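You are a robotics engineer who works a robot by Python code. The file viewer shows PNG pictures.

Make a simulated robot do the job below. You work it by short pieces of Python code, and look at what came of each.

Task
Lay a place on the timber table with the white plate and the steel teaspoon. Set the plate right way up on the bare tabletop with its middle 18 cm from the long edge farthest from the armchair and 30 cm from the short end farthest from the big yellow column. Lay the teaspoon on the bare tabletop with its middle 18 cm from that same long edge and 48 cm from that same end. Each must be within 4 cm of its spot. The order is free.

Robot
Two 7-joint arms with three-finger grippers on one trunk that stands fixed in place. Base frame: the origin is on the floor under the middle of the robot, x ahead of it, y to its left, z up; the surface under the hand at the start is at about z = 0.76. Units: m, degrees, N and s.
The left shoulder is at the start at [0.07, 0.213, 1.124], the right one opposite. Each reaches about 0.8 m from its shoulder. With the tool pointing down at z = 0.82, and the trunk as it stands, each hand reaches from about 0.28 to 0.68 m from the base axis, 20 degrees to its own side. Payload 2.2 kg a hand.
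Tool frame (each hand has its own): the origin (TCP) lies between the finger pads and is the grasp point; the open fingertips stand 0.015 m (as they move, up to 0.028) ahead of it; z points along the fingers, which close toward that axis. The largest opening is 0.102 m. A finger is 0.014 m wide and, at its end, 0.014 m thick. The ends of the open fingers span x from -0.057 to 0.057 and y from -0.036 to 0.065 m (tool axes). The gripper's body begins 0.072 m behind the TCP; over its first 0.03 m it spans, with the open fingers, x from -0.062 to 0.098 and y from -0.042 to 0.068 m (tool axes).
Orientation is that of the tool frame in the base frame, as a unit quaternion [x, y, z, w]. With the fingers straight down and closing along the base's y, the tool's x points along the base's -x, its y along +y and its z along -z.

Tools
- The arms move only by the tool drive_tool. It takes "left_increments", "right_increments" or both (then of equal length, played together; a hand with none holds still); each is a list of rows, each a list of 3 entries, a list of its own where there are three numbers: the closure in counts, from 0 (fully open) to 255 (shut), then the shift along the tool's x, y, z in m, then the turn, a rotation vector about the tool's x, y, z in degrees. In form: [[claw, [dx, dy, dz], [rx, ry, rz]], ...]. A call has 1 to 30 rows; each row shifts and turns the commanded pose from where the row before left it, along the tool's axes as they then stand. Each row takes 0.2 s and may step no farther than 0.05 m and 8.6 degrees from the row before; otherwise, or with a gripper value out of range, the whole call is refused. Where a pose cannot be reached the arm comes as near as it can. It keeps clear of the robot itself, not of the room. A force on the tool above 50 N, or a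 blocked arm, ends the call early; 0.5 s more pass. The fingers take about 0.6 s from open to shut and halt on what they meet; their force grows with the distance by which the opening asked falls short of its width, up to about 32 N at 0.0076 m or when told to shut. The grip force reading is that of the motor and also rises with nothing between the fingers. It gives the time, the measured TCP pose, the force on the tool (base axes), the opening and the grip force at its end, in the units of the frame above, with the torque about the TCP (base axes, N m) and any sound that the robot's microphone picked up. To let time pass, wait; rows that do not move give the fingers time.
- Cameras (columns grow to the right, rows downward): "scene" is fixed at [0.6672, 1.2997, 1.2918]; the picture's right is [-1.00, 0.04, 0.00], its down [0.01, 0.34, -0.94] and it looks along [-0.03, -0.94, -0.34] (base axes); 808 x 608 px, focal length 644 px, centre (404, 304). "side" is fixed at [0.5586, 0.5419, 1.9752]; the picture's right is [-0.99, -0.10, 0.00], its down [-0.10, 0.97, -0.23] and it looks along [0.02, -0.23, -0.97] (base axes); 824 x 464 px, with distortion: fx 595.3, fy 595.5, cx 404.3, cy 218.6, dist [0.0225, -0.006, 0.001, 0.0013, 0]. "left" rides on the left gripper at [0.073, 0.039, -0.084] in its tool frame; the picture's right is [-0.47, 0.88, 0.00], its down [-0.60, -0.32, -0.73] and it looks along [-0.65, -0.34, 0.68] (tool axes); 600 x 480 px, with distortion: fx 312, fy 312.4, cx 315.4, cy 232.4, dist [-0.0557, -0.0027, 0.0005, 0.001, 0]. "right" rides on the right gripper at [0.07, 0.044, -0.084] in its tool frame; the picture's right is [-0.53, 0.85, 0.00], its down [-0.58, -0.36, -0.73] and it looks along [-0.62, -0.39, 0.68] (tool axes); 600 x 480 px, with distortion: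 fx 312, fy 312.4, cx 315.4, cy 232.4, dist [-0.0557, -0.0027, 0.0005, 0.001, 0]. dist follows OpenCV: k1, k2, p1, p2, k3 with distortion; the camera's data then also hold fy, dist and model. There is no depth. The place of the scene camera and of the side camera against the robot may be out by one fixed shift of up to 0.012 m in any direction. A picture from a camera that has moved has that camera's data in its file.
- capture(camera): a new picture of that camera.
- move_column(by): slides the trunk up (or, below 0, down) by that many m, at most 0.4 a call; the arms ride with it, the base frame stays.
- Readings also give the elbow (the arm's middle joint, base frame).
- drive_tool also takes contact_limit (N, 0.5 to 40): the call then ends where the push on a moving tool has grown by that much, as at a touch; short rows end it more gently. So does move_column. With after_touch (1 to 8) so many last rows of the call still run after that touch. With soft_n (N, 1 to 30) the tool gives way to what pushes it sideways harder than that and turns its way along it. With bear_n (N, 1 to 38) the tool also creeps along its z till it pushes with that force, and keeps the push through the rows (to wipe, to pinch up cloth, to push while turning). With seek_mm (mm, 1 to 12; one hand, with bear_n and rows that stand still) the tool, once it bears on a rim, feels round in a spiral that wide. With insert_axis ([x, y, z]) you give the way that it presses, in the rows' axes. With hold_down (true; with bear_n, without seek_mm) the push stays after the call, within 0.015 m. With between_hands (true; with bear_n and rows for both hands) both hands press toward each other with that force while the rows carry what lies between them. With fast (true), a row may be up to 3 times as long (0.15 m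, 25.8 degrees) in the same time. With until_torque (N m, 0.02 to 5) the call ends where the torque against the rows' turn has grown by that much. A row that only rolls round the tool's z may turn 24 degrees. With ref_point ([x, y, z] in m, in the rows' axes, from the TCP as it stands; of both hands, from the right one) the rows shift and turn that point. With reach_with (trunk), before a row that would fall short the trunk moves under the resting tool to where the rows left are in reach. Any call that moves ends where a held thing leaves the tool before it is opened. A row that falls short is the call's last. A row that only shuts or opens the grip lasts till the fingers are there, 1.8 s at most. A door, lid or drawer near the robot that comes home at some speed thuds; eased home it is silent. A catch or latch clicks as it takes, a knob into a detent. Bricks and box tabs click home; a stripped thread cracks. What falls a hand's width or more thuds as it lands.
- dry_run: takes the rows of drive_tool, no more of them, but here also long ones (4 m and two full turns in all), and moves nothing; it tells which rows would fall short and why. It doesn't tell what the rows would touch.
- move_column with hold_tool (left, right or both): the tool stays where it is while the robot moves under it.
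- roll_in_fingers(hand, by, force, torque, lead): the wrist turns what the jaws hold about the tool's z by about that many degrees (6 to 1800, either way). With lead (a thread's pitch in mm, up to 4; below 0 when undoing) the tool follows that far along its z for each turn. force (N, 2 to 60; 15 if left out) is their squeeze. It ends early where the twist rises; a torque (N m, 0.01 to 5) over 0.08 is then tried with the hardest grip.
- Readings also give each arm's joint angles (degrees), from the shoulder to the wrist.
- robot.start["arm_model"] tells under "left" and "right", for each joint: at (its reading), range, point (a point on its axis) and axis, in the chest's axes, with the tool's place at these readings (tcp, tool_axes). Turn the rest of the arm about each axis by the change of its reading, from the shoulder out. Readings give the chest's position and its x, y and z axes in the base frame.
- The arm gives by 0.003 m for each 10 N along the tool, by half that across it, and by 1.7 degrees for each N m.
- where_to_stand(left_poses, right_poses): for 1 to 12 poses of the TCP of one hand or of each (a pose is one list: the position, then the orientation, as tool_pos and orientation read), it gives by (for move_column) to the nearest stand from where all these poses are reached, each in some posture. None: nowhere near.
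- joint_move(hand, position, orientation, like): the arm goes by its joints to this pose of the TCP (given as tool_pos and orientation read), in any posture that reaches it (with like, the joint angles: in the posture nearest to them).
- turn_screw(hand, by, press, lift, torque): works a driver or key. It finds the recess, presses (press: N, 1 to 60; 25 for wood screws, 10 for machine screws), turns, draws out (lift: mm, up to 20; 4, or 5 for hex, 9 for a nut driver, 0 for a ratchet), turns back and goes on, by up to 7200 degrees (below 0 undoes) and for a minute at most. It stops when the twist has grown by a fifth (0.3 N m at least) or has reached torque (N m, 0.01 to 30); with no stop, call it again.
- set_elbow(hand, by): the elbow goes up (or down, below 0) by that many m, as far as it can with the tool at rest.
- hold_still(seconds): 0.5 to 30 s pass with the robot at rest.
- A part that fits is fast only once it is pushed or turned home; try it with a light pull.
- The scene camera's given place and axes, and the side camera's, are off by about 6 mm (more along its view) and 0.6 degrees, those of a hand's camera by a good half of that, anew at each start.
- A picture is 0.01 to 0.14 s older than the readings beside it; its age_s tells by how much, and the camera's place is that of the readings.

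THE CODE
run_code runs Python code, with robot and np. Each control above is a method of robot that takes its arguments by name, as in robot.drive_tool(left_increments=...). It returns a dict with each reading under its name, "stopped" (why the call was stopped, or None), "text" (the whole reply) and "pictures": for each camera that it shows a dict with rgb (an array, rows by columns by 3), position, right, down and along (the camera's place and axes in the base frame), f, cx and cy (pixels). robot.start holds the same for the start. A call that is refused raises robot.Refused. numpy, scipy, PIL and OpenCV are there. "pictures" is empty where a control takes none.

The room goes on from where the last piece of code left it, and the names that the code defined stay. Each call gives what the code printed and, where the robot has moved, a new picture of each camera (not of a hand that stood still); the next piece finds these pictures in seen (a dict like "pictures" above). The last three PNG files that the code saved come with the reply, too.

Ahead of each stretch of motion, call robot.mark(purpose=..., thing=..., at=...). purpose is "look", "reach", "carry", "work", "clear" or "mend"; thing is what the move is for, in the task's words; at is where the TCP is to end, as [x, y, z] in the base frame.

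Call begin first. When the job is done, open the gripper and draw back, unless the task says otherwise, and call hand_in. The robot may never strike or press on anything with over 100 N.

Request:
begin()

```text
The code runs in /workdir/runs/start0.
t: 0.0
left_tool_pos: [0.2926, 0.3544, 1.0639]
left_orientation: [-0.001, 1.0, 0.0, 0.001]
left_ft_force: [0.2, -0.4, 0.7]
left_torque: [0.0, -0.01, -0.01]
left_finger_gap: 0.0999
left_gripper_force: 0.0
left_joint angles: [22.1, 118.2, -3.7, 128.4, 122.9, -88.9, 31.6]
left_elbow: [0.043, 0.4804, 1.2653]
right_tool_pos: [0.4079, 0.0632, 1.0937]
right_orientation: [0.001, 1.0, 0.0, 0.0]
right_ft_force: [0.2, 0.2, 0.5]
right_torque: [-0.02, -0.01, 0.0]
right_finger_gap: 0.0997
right_gripper_force: 0.0
right_joint angles: [104.9, 1.6, -72.7, 82.6, -76.8, 109.0, -94.6]
right_elbow: [0.3576, -0.1962, 1.2098]
trunk travel left (down, up): [-0.662, 0.278]
chest position: [-0.0005, 0.0002, 1.1238]
chest axes: [[1.0, 0.0004, 0.0], [-0.0004, 1.0, 0.0], [0.0, 0.0, 1.0]]
at 0 s; pictures: scene, right, left, side
```

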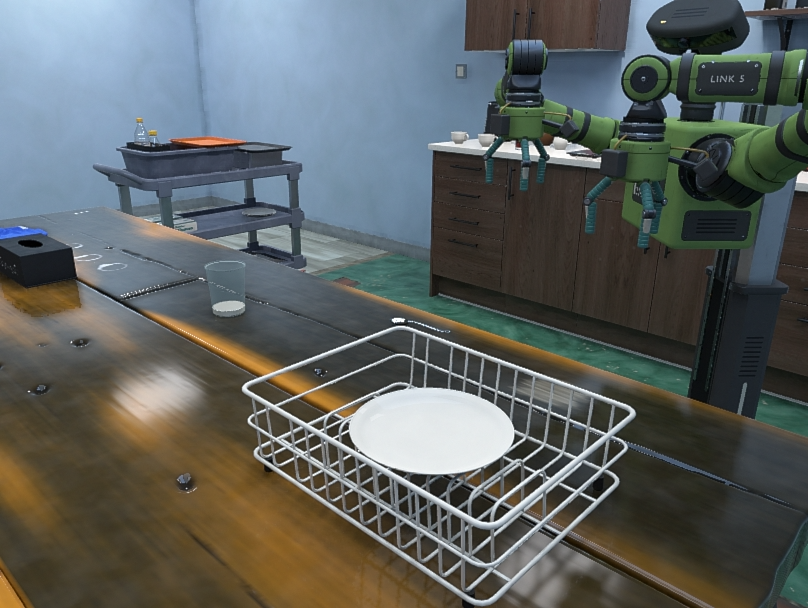

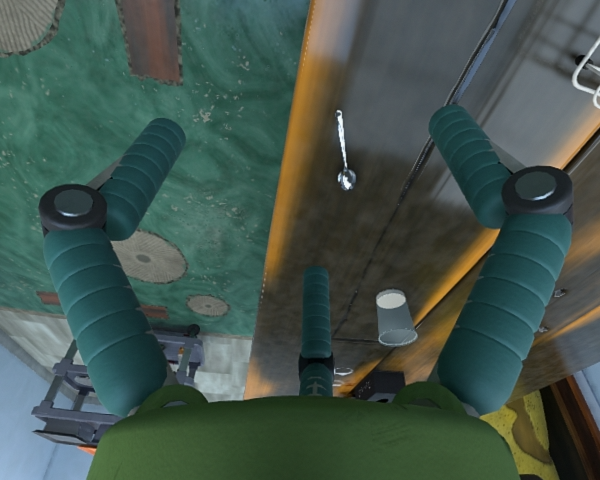

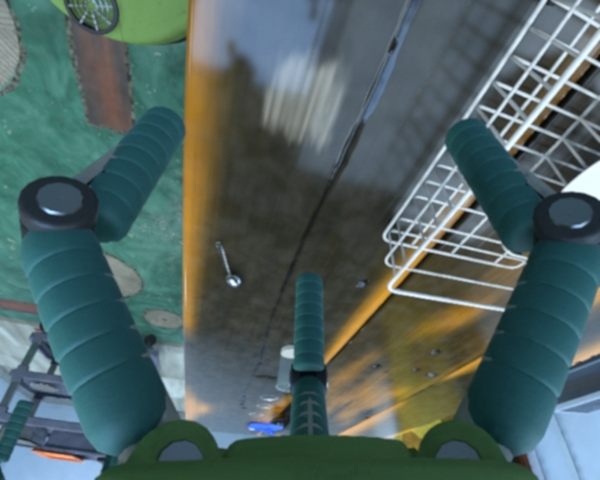

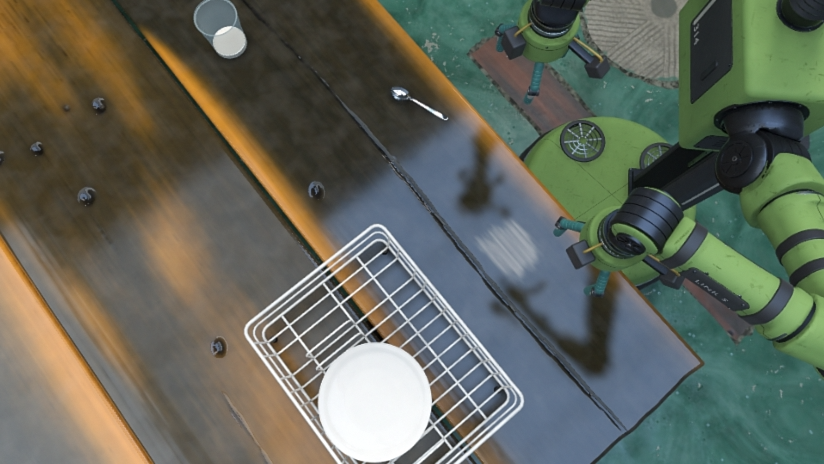

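```python
import pickle, cv2
from PIL import Image
st=robot.start
print(st.keys())
for k,p in st['pictures'].items():
    print(k,{a:(b if a!='rgb' else b.shape) for a,b in p.items()})
print(st['arm_model'])
P0=st['pictures']
def up(p,box=None,s=2,name='a.png'):
    im=Image.fromarray(p['rgb'].astype('uint8'))
    if box: im=im.crop(box)
    im=im.resize((int(im.width*s),int(im.height*s)),Image.LANCZOS); im.save(name)
up(P0['scene'],s=2,name='scene.png');up(P0['side'],s=2,name='side.png');up(P0['right'],s=2.5,name='right.png')
```

```text
dict_keys(['stopped', 'text', 't', 'left_tool_pos', 'left_orientation', 'left_ft_force', 'left_torque', 'left_finger_gap', 'left_gripper_force', 'left_joint angles', 'left_elbow', 'right_tool_pos', 'right_orientation', 'right_ft_force', 'right_torque', 'right_finger_gap', 'right_gripper_force', 'right_joint angles', 'right_elbow', 'trunk travel left (down, up)', 'chest position', 'chest axes', 'pictures', 'arm_model'])
scene {'position': array([0.6672, 1.2997, 1.2918]), 'right': array([-0.9993,  0.0362,  0.    ]), 'down': array([ 0.0125,  0.3444, -0.9387]), 'along': array([-0.0339, -0.9381, -0.3446]), 'f': 644.4, 'cx': 404.0, 'cy': 304.0, 'age_s': 0.042, 'rgb': (608, 808, 3)}
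right {'position': array([0.339 , 0.1074, 1.1783]), 'right': array([5.342e-01, 8.454e-01, 1.000e-04]), 'down': array([ 0.5769, -0.3646,  0.731 ]), 'along': array([ 0.618 , -0.3905, -0.6823]), 'f': 312.0, 'cx': 315.4, 'cy': 232.4, 'fy': 312.4, 'dist': array([-0.0557, -0.0027,  0.0005,  0.001 ,  0.    ]), 'model': 'radial', 'age_s': 0.025, 'rgb': (480, 600, 3)}
left {'position': array([0.2195, 0.3942, 1.1474]), 'right': array([4.641e-01, 8.858e-01, 7.000e-04]), 'down': array([ 0.6044, -0.3174,  0.7307]), 'along': array([ 0.6475, -0.3386, -0.6827]), 'f': 312.0, 'cx': 315.4, 'cy': 232.4, 'fy': 312.4, 'dist': array([-0.0557, -0.0027,  0.0005,  0.001 ,  0.    ]), 'model': 'radial', 'age_s': 0.019, 'rgb': (480, 600, 3)}
side {'position': array([0.5586, 0.5419, 1.9752]), 'right': array([-0.995 , -0.0998,  0.    ]), 'down': array([-0.0972,  0.9686, -0.2288]), 'along': array([ 0.0228, -0.2276, -0.9735]), 'f': 595.3, 'cx': 404.3, 'cy': 218.6, 'fy': 595.5, 'dist': array([ 0.0225, -0.006 ,  0.001 ,  0.0013,  0.    ]), 'model': 'radial', 'age_s': 0.049, 'rgb': (464, 824, 3)}
{'left': {'at': [22.13, 118.18, -3.68, 128.37, 122.89, -88.94, 31.6], 'range': [[-66.0, 170.0], [-23.0, 147.0], [-147.0, 147.0], [2.0, 144.0], [-164.0, 164.0], [-115.0, 115.0], [-172.0, 172.0]], 'point': [[0.07, 0.1462, 0.0], [0.07, 0.2133, 0.0], [0.0539, 0.293, 0.0396], [0.0435, 0.48, 0.1412], [0.1323, 0.4538, 0.1553], [0.2936, 0.3547, 0.1519], [0.2936, 0.3547, 0.0969]], 'axis': [[0.0, -1.0, 0.0], [0.9264, 0.0, 0.3766], [0.1779, -0.8815, -0.4375], [0.2719, 0.4713, -0.839], [-0.8519, 0.5234, 0.0179], [-0.5235, -0.852, -0.0009], [-0.0009, -0.0005, 1.0]], 'slides': [False, False, False, False, False, False, False], 'tcp': [0.2938, 0.3548, -0.0616], 'tool_axes': [[-1.0, -0.0006, -0.0009], [-0.0006, 1.0, 0.0005], [0.0009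, 0.0005, -1.0]]}, 'right': {'at': [104.88, 1.64, -72.67, 82.59, -76.78, 108.98, -94.56], 'range': [[-66.0, 170.0], [-23.0, 147.0], [-147.0, 147.0], [2.0, 144.0], [-164.0, 164.0], [-115.0, 115.0], [-172.0, 172.0]], 'point': [[0.07, -0.1462, 0.0], [0.07, -0.2133, 0.0], [0.1574, -0.2159, 0.0232], [0.3599, -0.1945, 0.0859], [0.3943, -0.1149, 0.1211], [0.4085, 0.0635, 0.1827], [0.4085, 0.0636, 0.1277]], 'axis': [[0.0, -1.0, 0.0], [0.2567, 0.0, -0.9665], [0.9661, -0.0287, 0.2566], [-0.2533, -0.2977, 0.9204], [0.0749, 0.9426, 0.3255], [-0.9968, 0.0793, -0.0002], [0.0002, 0.0002, -1.0]], 'slides': [False, False, False, False, False, False, False], 'tcp': [0.4086, 0.0636, -0.0308], 'tool_axes': [[-1.0, -0.0001, -0.0002], [-0.0001, 1.0, 0.0002], [0.0002, 0.0002, -1.0]]}}
at 0 s; pictures: scene.png, side.png, right.png
```

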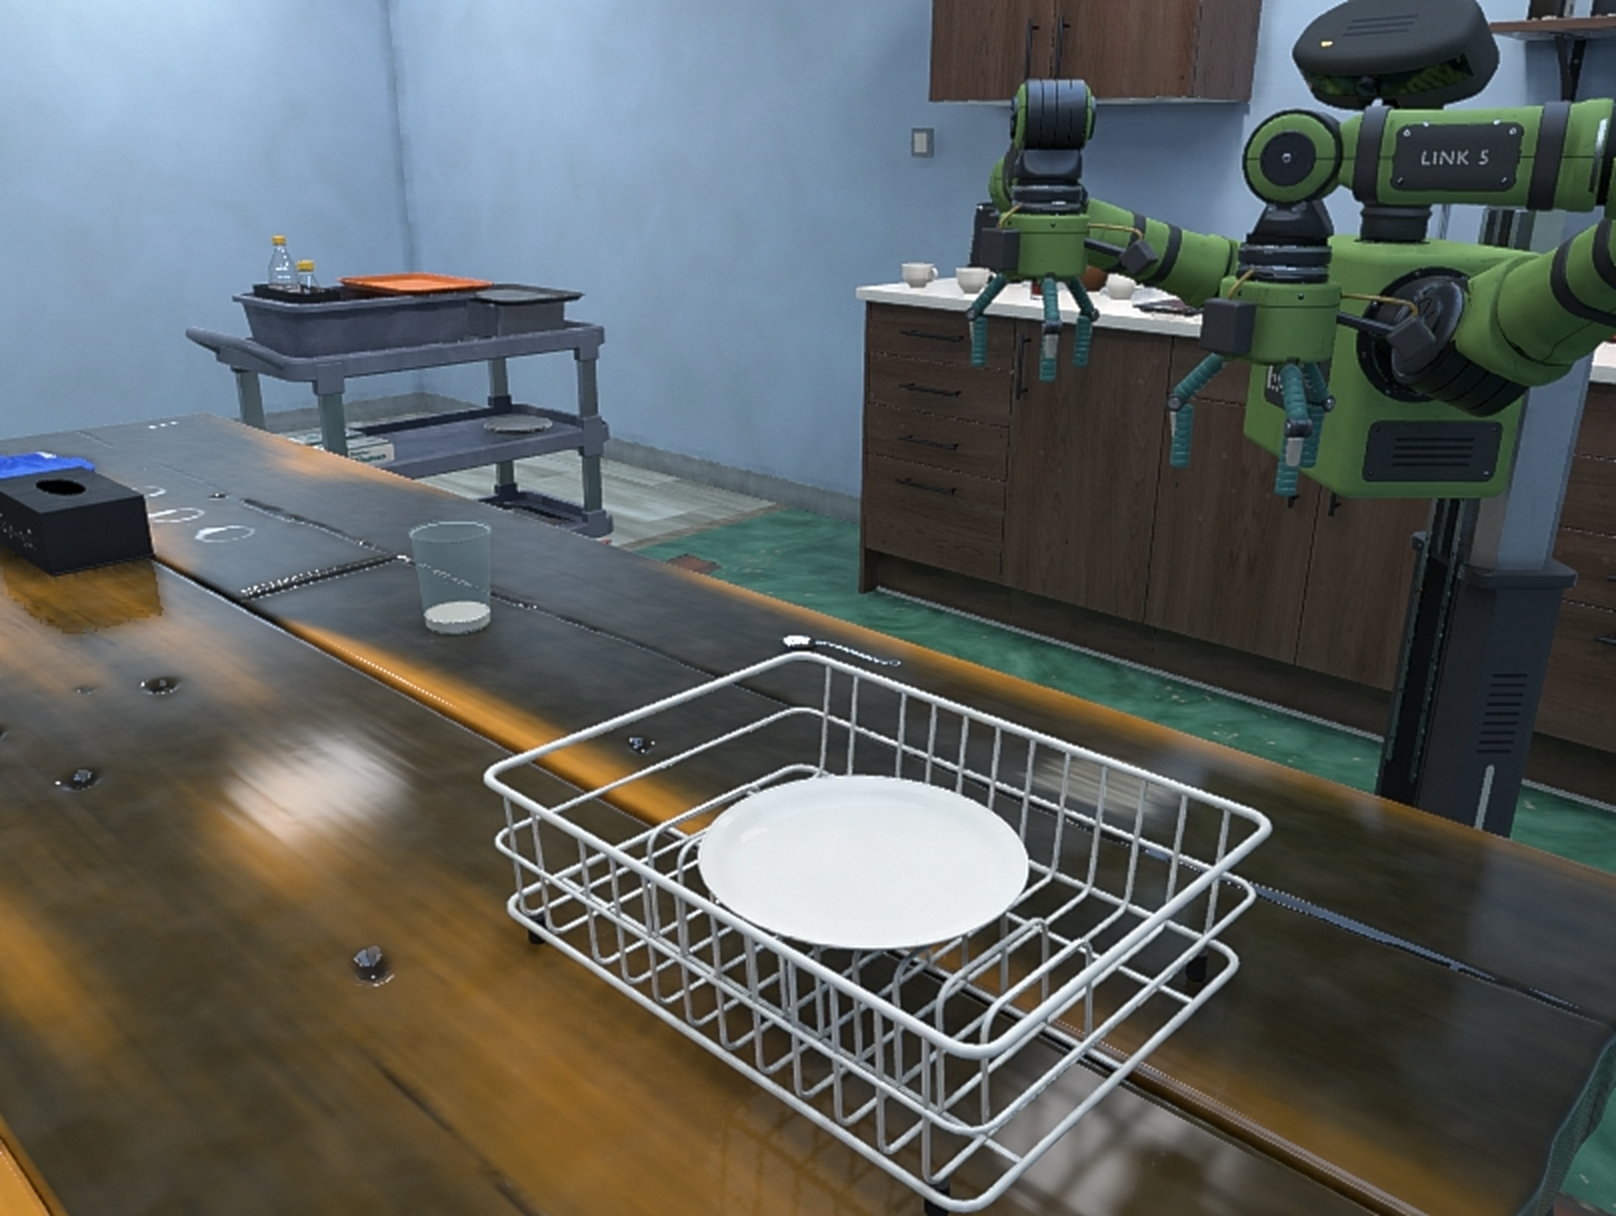

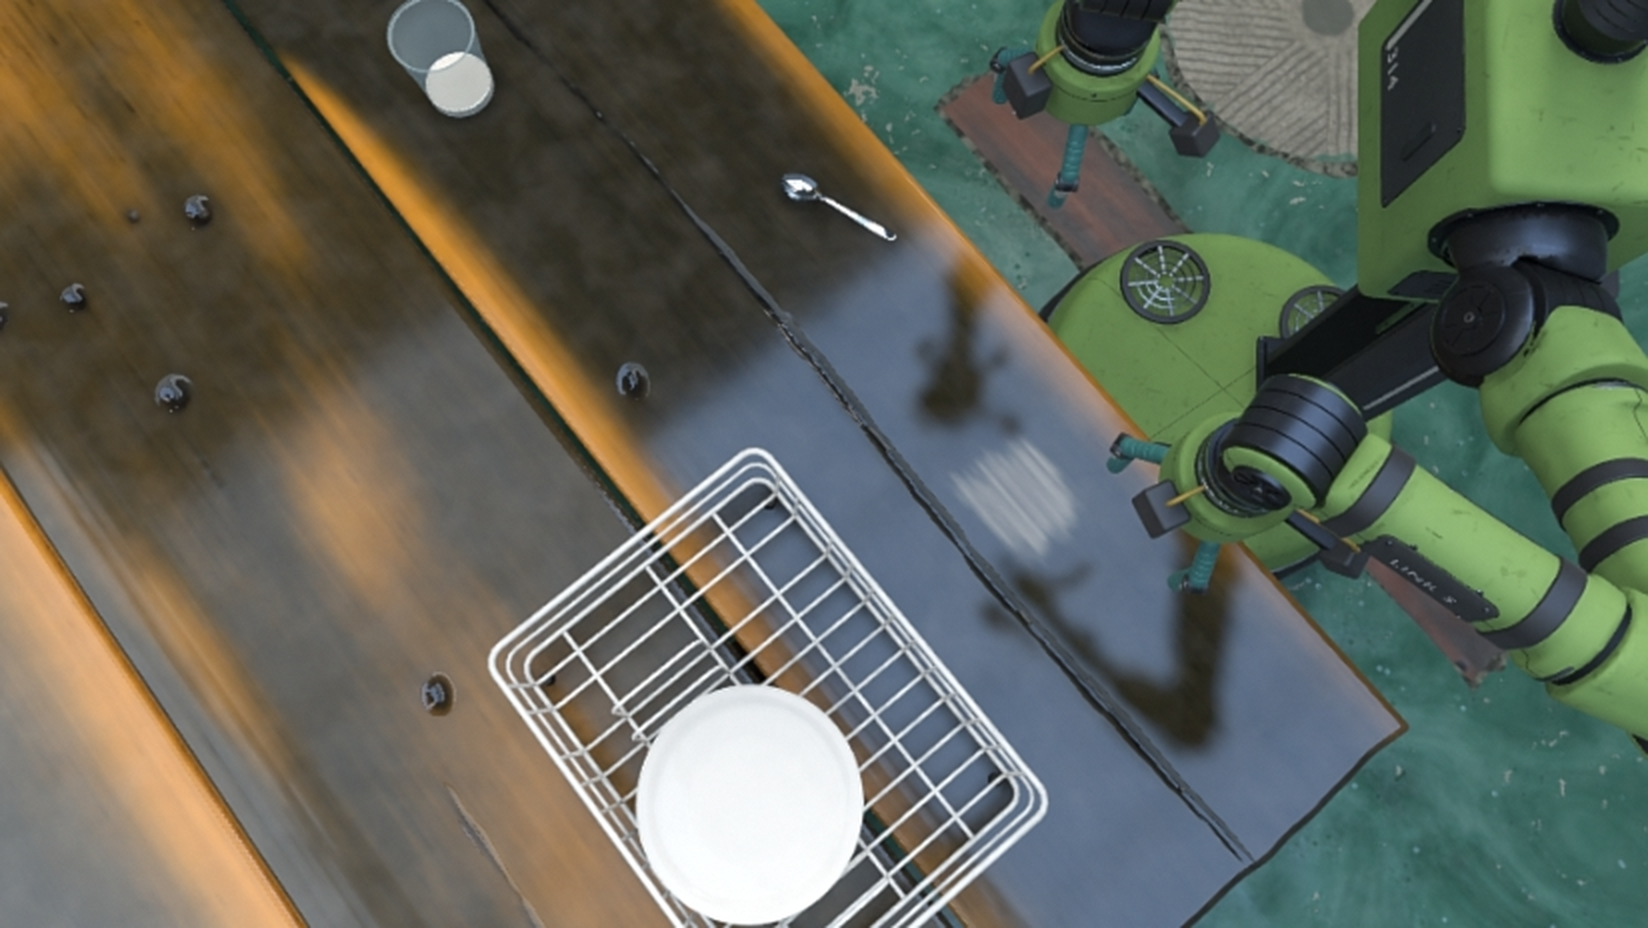

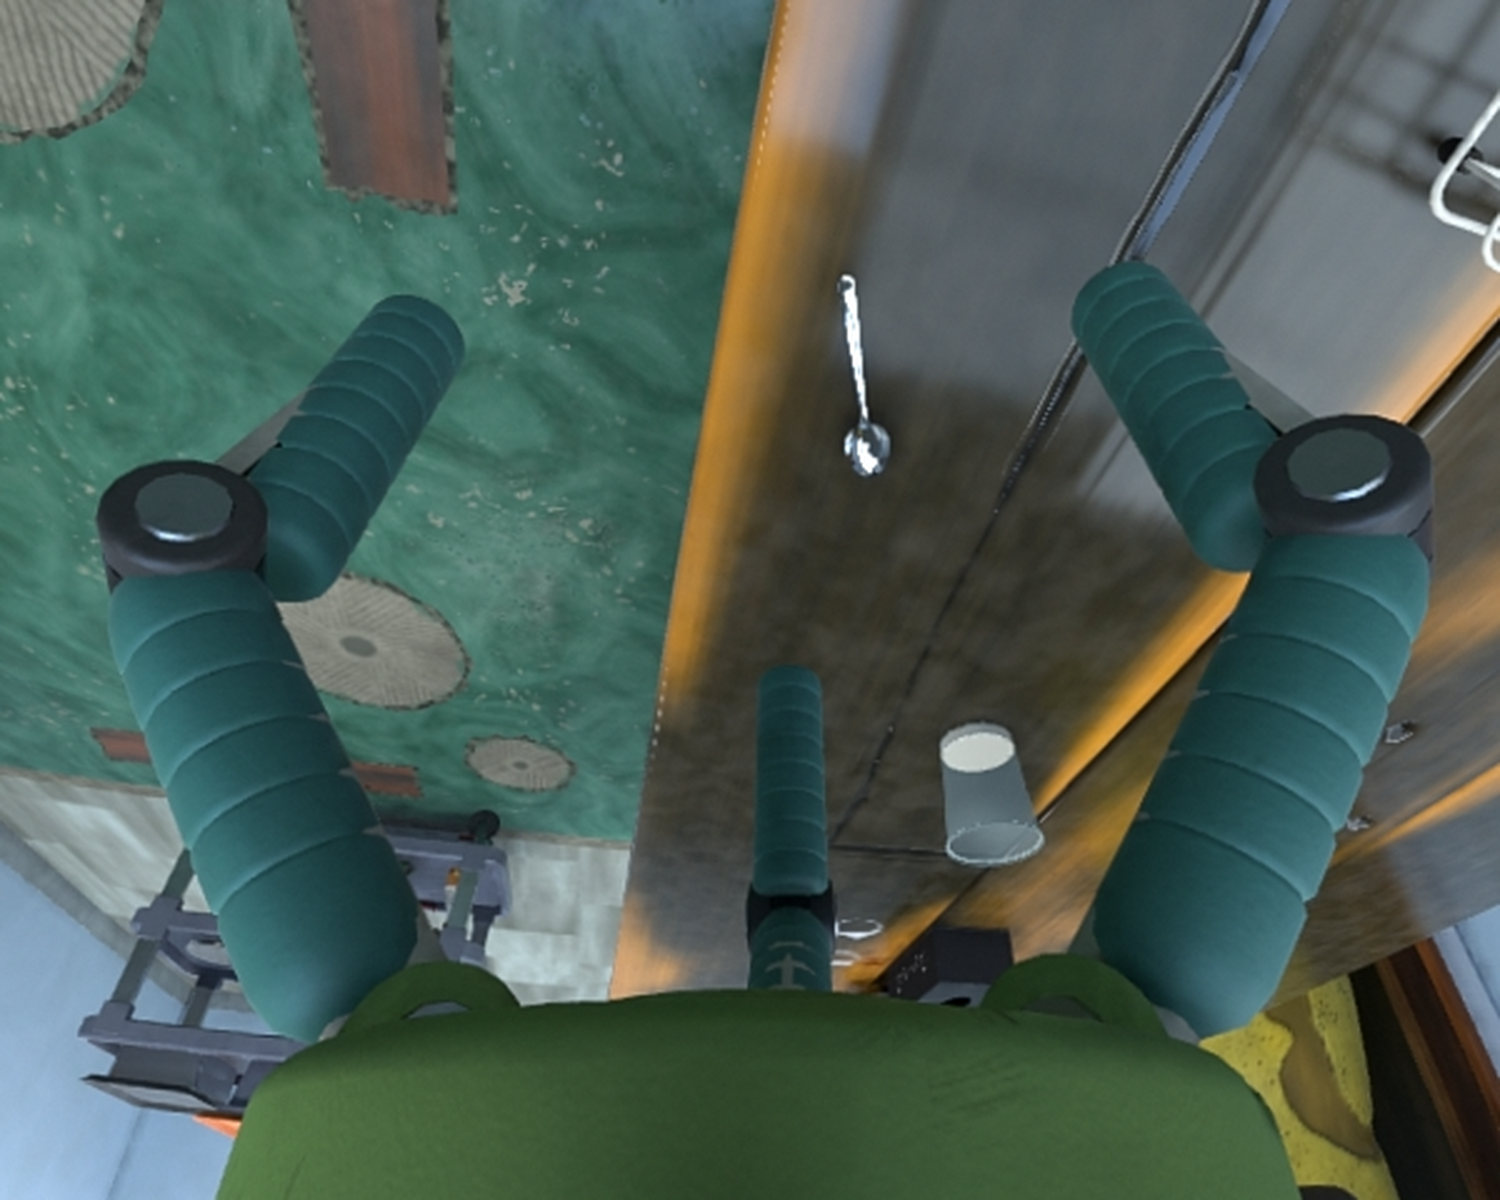

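```python
def ray(p,u,v):
    fy=p.get('fy',p['f'])
    if 'dist' in p:
        K=np.array([[p['f'],0,p['cx']],[0,fy,p['cy']],[0,0,1]])
        x,y=cv2.undistortPointsIter(np.array([[[u,v]]],float),K,np.array(p['dist'],float),None,None,(3,100,1e-9))[0,0]
    else:
        x,y=(u-p['cx'])/p['f'],(v-p['cy'])/fy
    d=np.array(p['along'])+x*np.array(p['right'])+y*np.array(p['down'])
    return np.array(p['position']),d/np.linalg.norm(d)
def onz(p,u,v,z=0.76):
    o,d=ray(p,u,v); return o+d*(z-o[2])/d[2]
def proj(p,X):
    X=np.atleast_2d(np.array(X,float))-p['position']
    c=np.stack([X@p['right'],X@p['down'],X@p['along']],1)
    K=np.array([[p['f'],0,p['cx']],[0,p.get('fy',p['f']),p['cy']],[0,0,1]])
    return cv2.projectPoints(c,np.zeros(3),np.zeros(3),K,np.array(p.get('dist',np.zeros(5)),float))[0][:,0]
def tri(*rs):
    A=np.zeros((3,3));b=np.zeros(3)
    for o,d in rs:
        M=np.eye(3)-np.outer(d,d);A+=M;b+=M@o
    X=np.linalg.solve(A,b)
    return X,[float(np.linalg.norm(np.cross(X-o,d))) for o,d in rs]
np.set_printoptions(precision=4,suppress=True)
S=P0['side'];C=P0['scene'];L=P0['left'];Rr=P0['right']
for n,uv in dict(corner=(703,363),e1=(378,0),e2=(521,159),e3=(640,288),s1=(626,433),s2=(596,462),f1=(0,236),f2=(153,462),bowl=(400,94),tip=(447,119),glass=(230,42)).items():
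    print(n,onz(S,*uv))
print('bowl',tri(ray(S,400,94),ray(C,398,320),ray(Rr,346.5,179),ray(L,234,280)))
print('tip',tri(ray(S,447,119),ray(C,450,331.5),ray(Rr,339,110.5),ray(L,218,242)))
for n,p,uv in [('R col',Rr,(520,440)),('L col',L,(410,438)),('L gray',L,(580,380)),('R wood',Rr,(570,420))]:
    print(n,ray(p,*uv))
up(L,s=2.5,name='left.png')
up(Rr,box=(440,340,600,480),s=6,name='r2.png')
up(C,box=(230,310,650,608),s=4,name='c2.png')
```

```text
corner [-0.0268  0.4893  0.76  ]
e1 [ 0.6986 -0.2478  0.76  ]
e2 [0.3513 0.1022 0.76  ]
e3 [0.0965 0.3539 0.76  ]
s1 [0.1216 0.6358 0.76  ]
s2 [0.1775 0.6939 0.76  ]
f1 [1.416  0.3775 0.76  ]
f2 [1.0156 0.7781 0.76  ]
bowl [ 0.6247 -0.0219  0.76  ]
tip [0.5167 0.0265 0.76  ]
glass [ 1.018 -0.109  0.76 ]
bowl (array([ 0.6285, -0.0163,  0.7703]), [0.004386606770812753, 0.004411410403039657, 0.0006126407597999876, 0.0008299306519573294])
tip (array([0.5213, 0.0293, 0.7631]), [0.004616705660569144, 0.002422476721699021, 0.0021759384964819438, 0.0009940504221671786])
R col (array([0.339 , 0.1074, 1.1783]), array([ 0.9918, -0.0434, -0.1201]))
L col (array([0.2195, 0.3942, 1.1474]), array([ 0.9635, -0.2223, -0.1495]))
L gray (array([0.2195, 0.3942, 1.1474]), array([ 0.953 ,  0.209 , -0.2194]))
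R wood (array([0.339 , 0.1074, 1.1783]), array([ 0.9866,  0.0768, -0.1439]))
at 0 s; pictures: left.png, r2.png, c2.png
```

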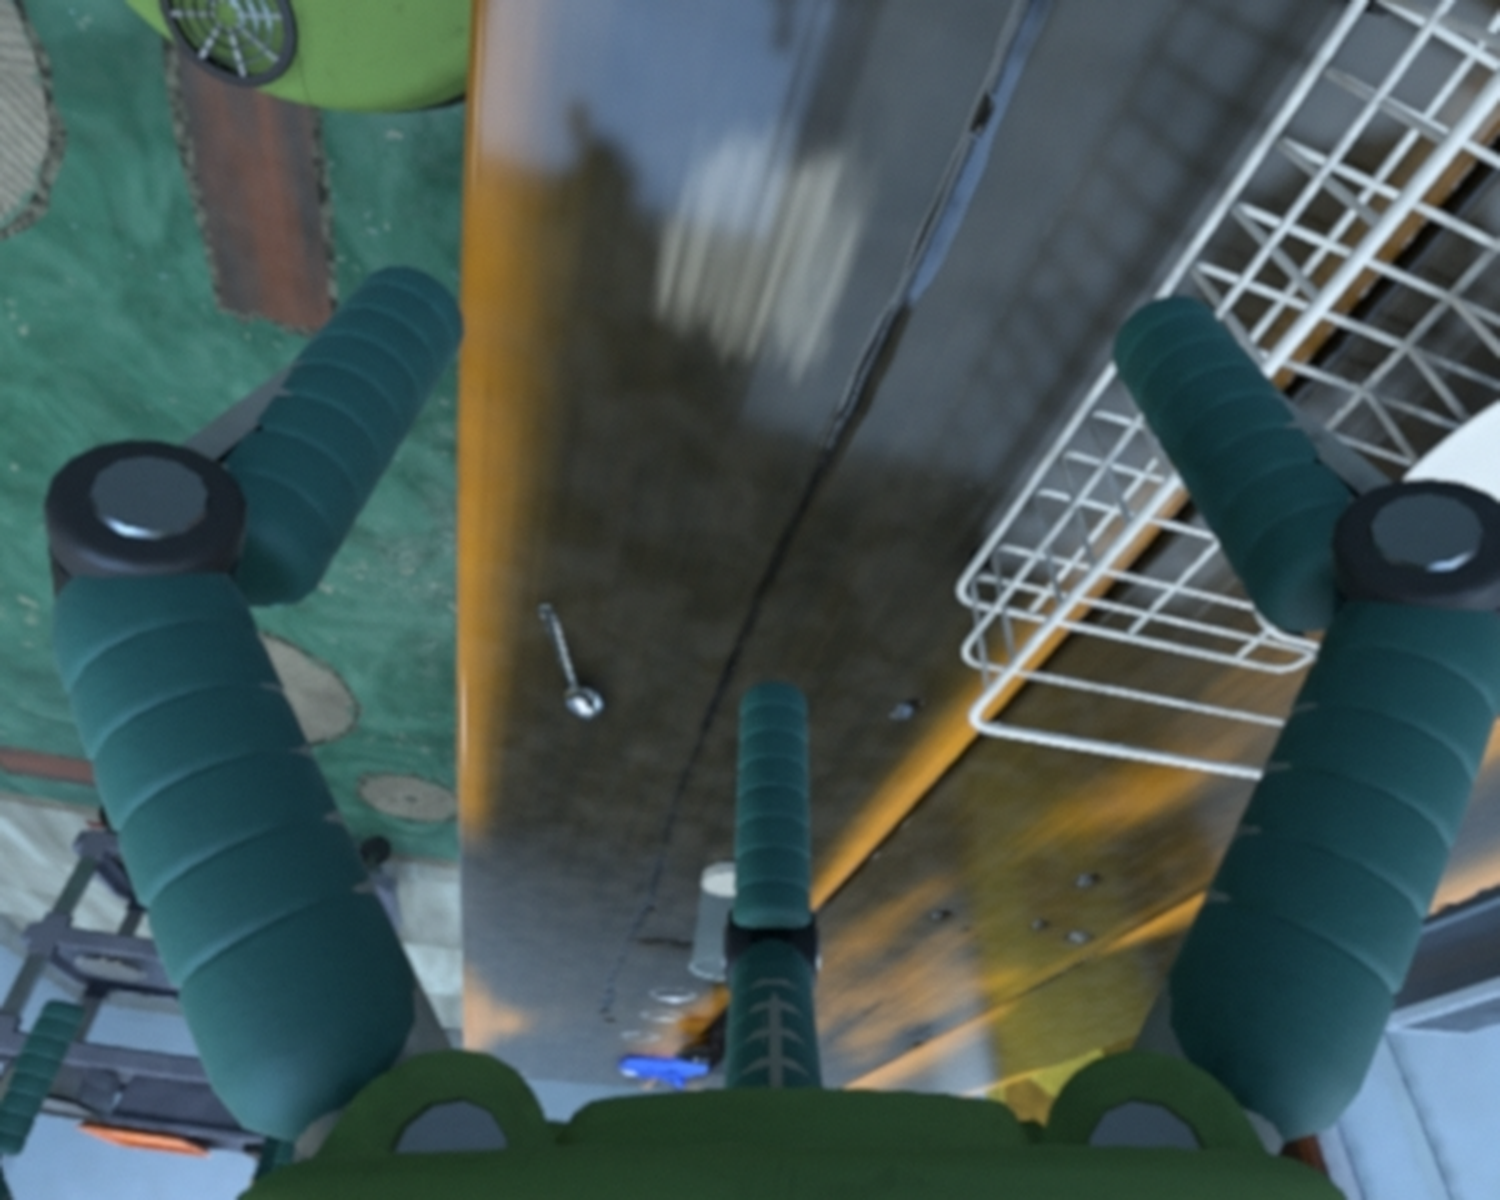

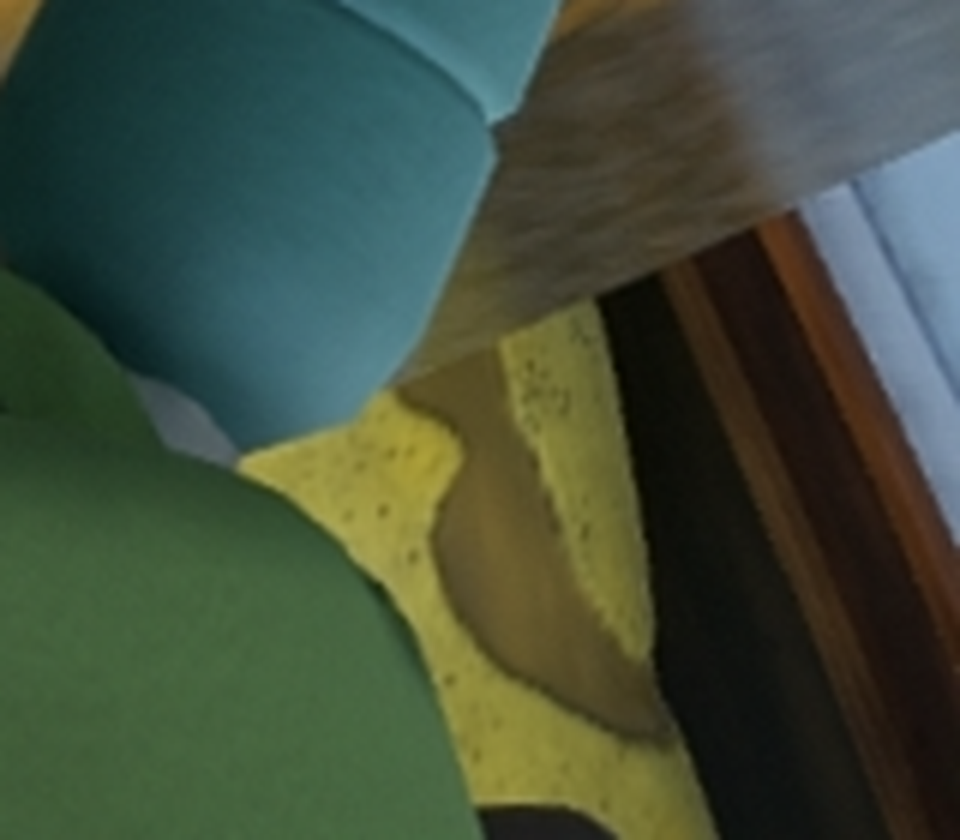

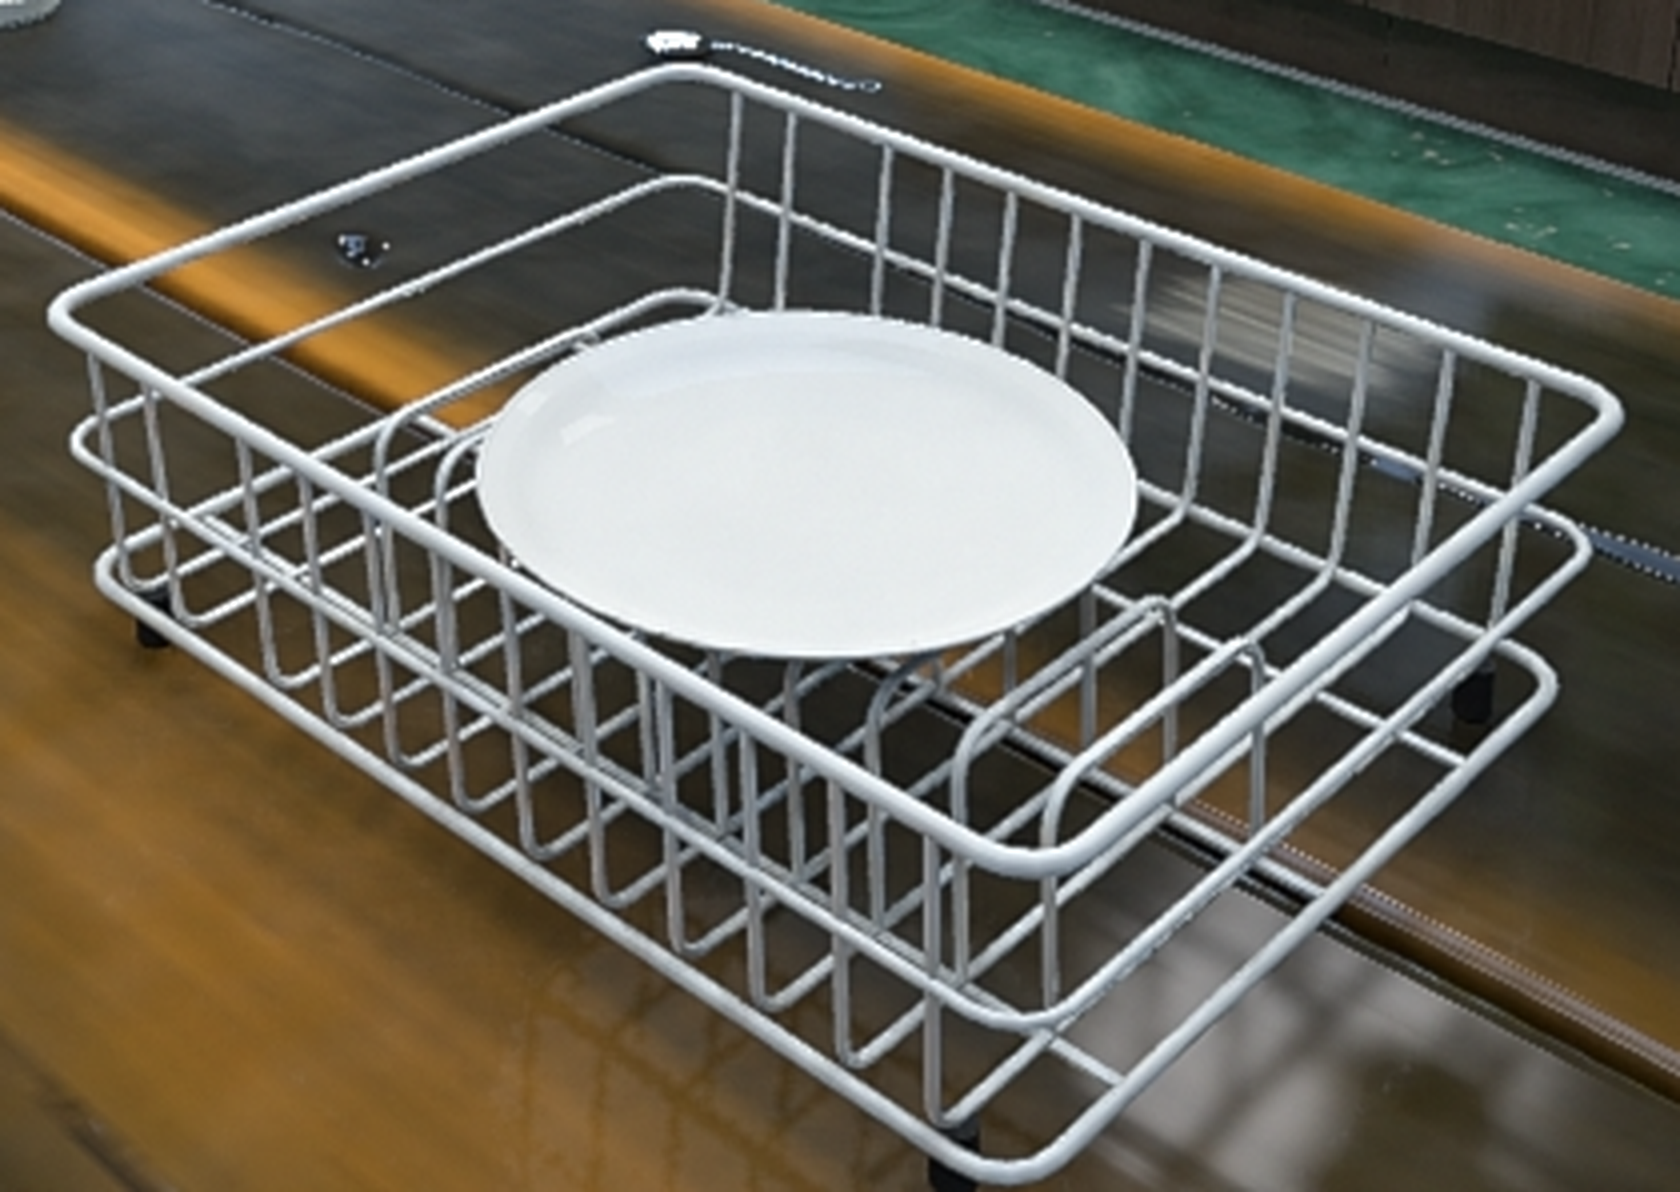

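```python
def avgcap(cam,n=6):
    ims=[]
    for i in range(n):
        r=robot.capture(camera=cam); p=r['pictures'][cam]; ims.append(p['rgb'].astype(float))
    p=dict(p); p['rgb']=np.mean(ims,0); return p
S=avgcap('side');C=avgcap('scene');L=avgcap('left',4);Rr=avgcap('right',4)
def grid(p,box,s,name,step=10,lo=0,hi=255,pts=None):
    a=np.clip((p['rgb']-lo)*255./(hi-lo),0,255).astype('uint8')
    im=np.array(Image.fromarray(a).crop(box).resize((int((box[2]-box[0])*s),int((box[3]-box[1])*s)),Image.BICUBIC))
    for u in range((box[0]//step+1)*step,box[2],step):
        x=int((u-box[0]+.5)*s); cv2.line(im,(x,0),(x,8),(255,0,0),1); cv2.putText(im,str(u),(x-12,20),0,0.4,(255,0,0),1)
    for v in range((box[1]//step+1)*step,box[3],step):
        y=int((v-box[1]+.5)*s); cv2.line(im,(0,y),(8,y),(255,0,0),1); cv2.putText(im,str(v),(10,y+4),0,0.4,(255,0,0),1)
    if pts is not None:
        for u,v in proj(p,pts):
            if abs(u)<5000 and abs(v)<5000: cv2.circle(im,(int((u-box[0]+.5)*s),int((v-box[1]+.5)*s)),2,(255,0,255),-1)
    Image.fromarray(im).save(name)
grid(C,(335,375,530,490),8,'a.png',lo=170,hi=250)
grid(S,(305,330,445,464),8,'b.png',lo=200,hi=255)
grid(C,(470,90,730,260),6,'c.png')
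```

```text
at 0 s; pictures: a.png, b.png, c.png
```

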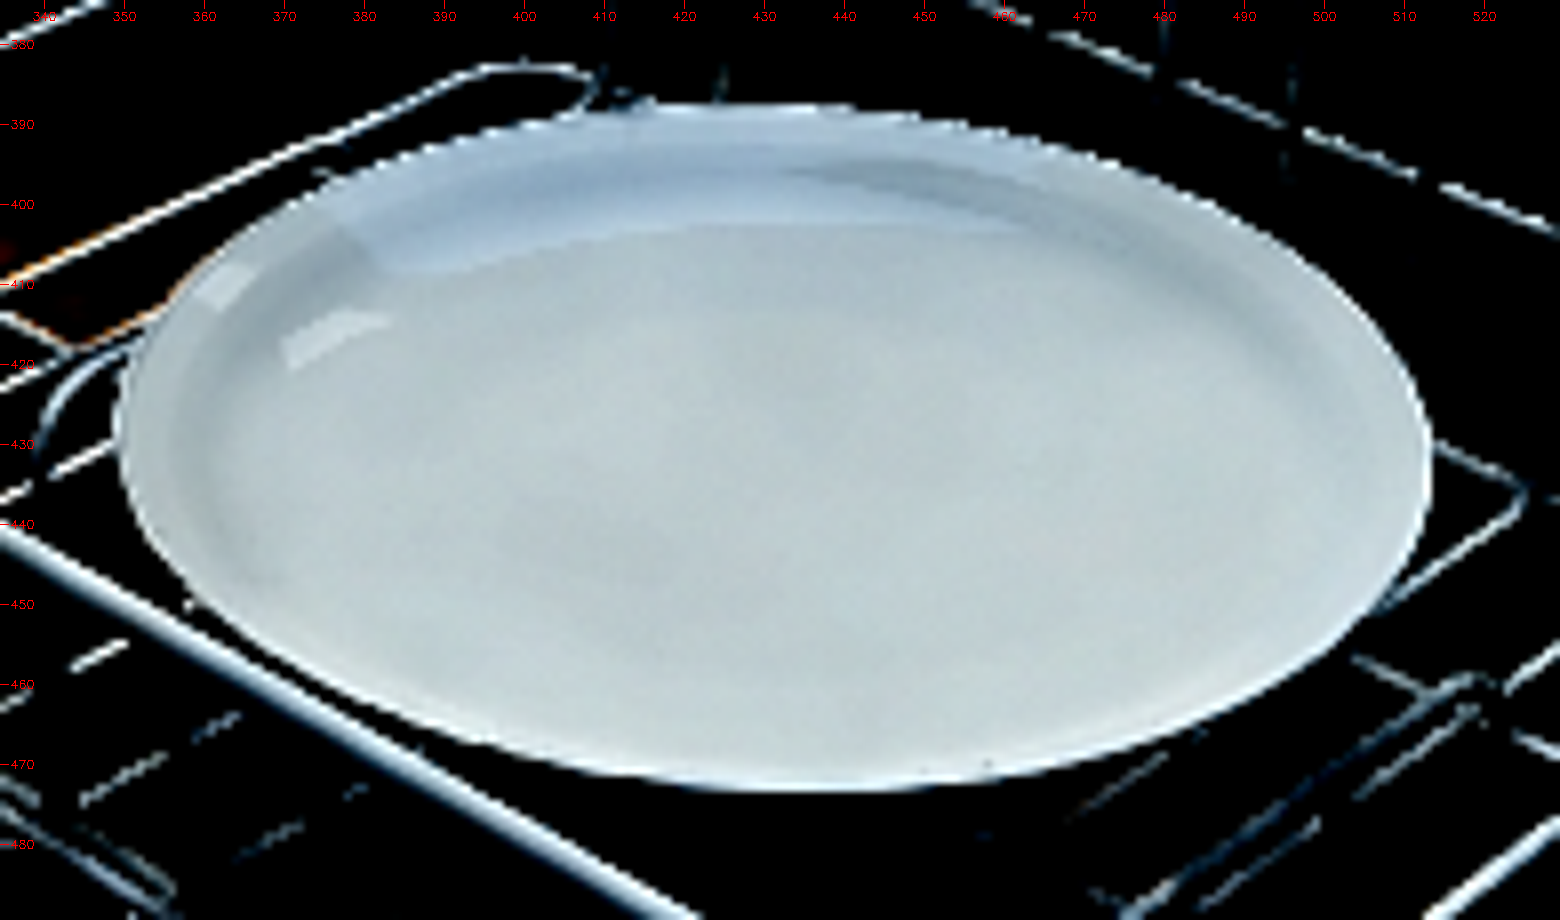

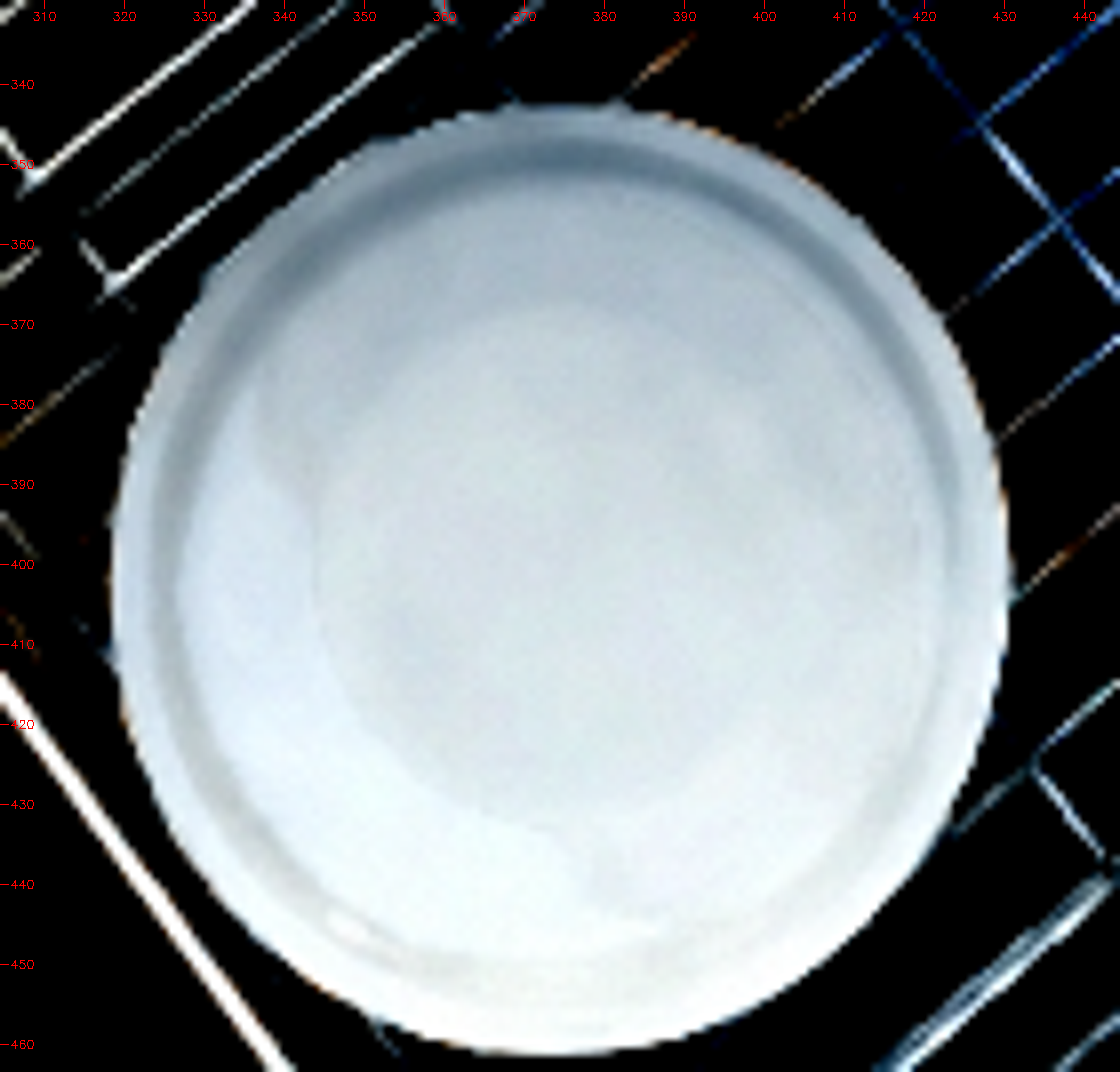

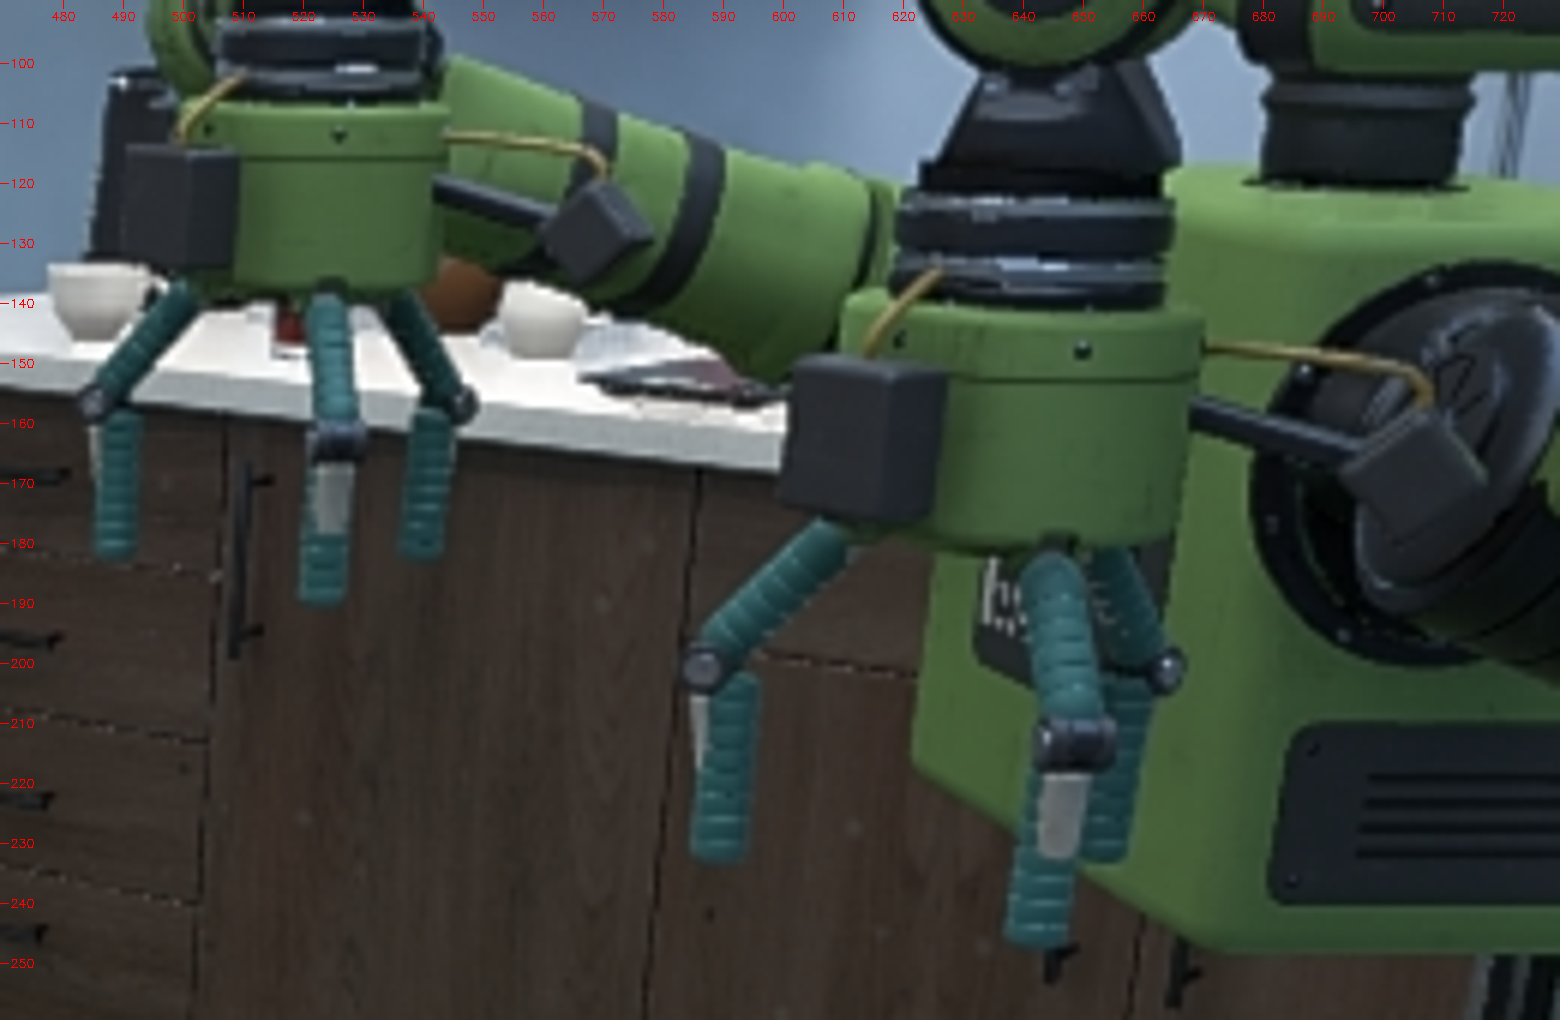

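```python
from scipy.spatial.transform import Rotation as Ro
def tips(pos,q,r=0.058,z=0.015):
    return np.array(pos)+Ro.from_quat(q).apply([[0,r,z],[-.866*r,-.5*r,z],[.866*r,-.5*r,z]])
TL=tips(st['left_tool_pos'],st['left_orientation']);TR=tips(st['right_tool_pos'],st['right_orientation'])
print(proj(C,TL),proj(C,TR),proj(S,TL),proj(S,TR),proj(L,TL),proj(L,TR),proj(Rr,TR))
grid(S,(470,0,680,320),5,'a.png',pts=np.vstack([TL,TR]))
grid(S,(230,170,540,464),5,'b.png')
grid(L,(340,130,600,330),6,'c.png')
```

```text
[[641.4944 246.9274]
 [588.5179 232.662 ]
 [651.7527 232.1968]] [[521.3711 190.5691]
 [486.9369 182.7986]
 [537.6264 182.5038]] [[583.6483 291.2299]
 [553.2988 233.3194]
 [617.2107 239.5039]] [[522.8994 102.5907]
 [495.5545  51.0441]
 [556.5605  56.5395]] [[456.8621 137.1516]
 [308.7368 277.2795]
 [169.4651 127.2243]] [[138.6676 405.0973]
 [124.4373 423.9816]
 [ 32.0923 397.0947]] [[456.6773 121.6918]
 [318.3899 273.8751]
 [168.7436 132.1043]]
at 0 s; pictures: a.png, b.png, c.png
```

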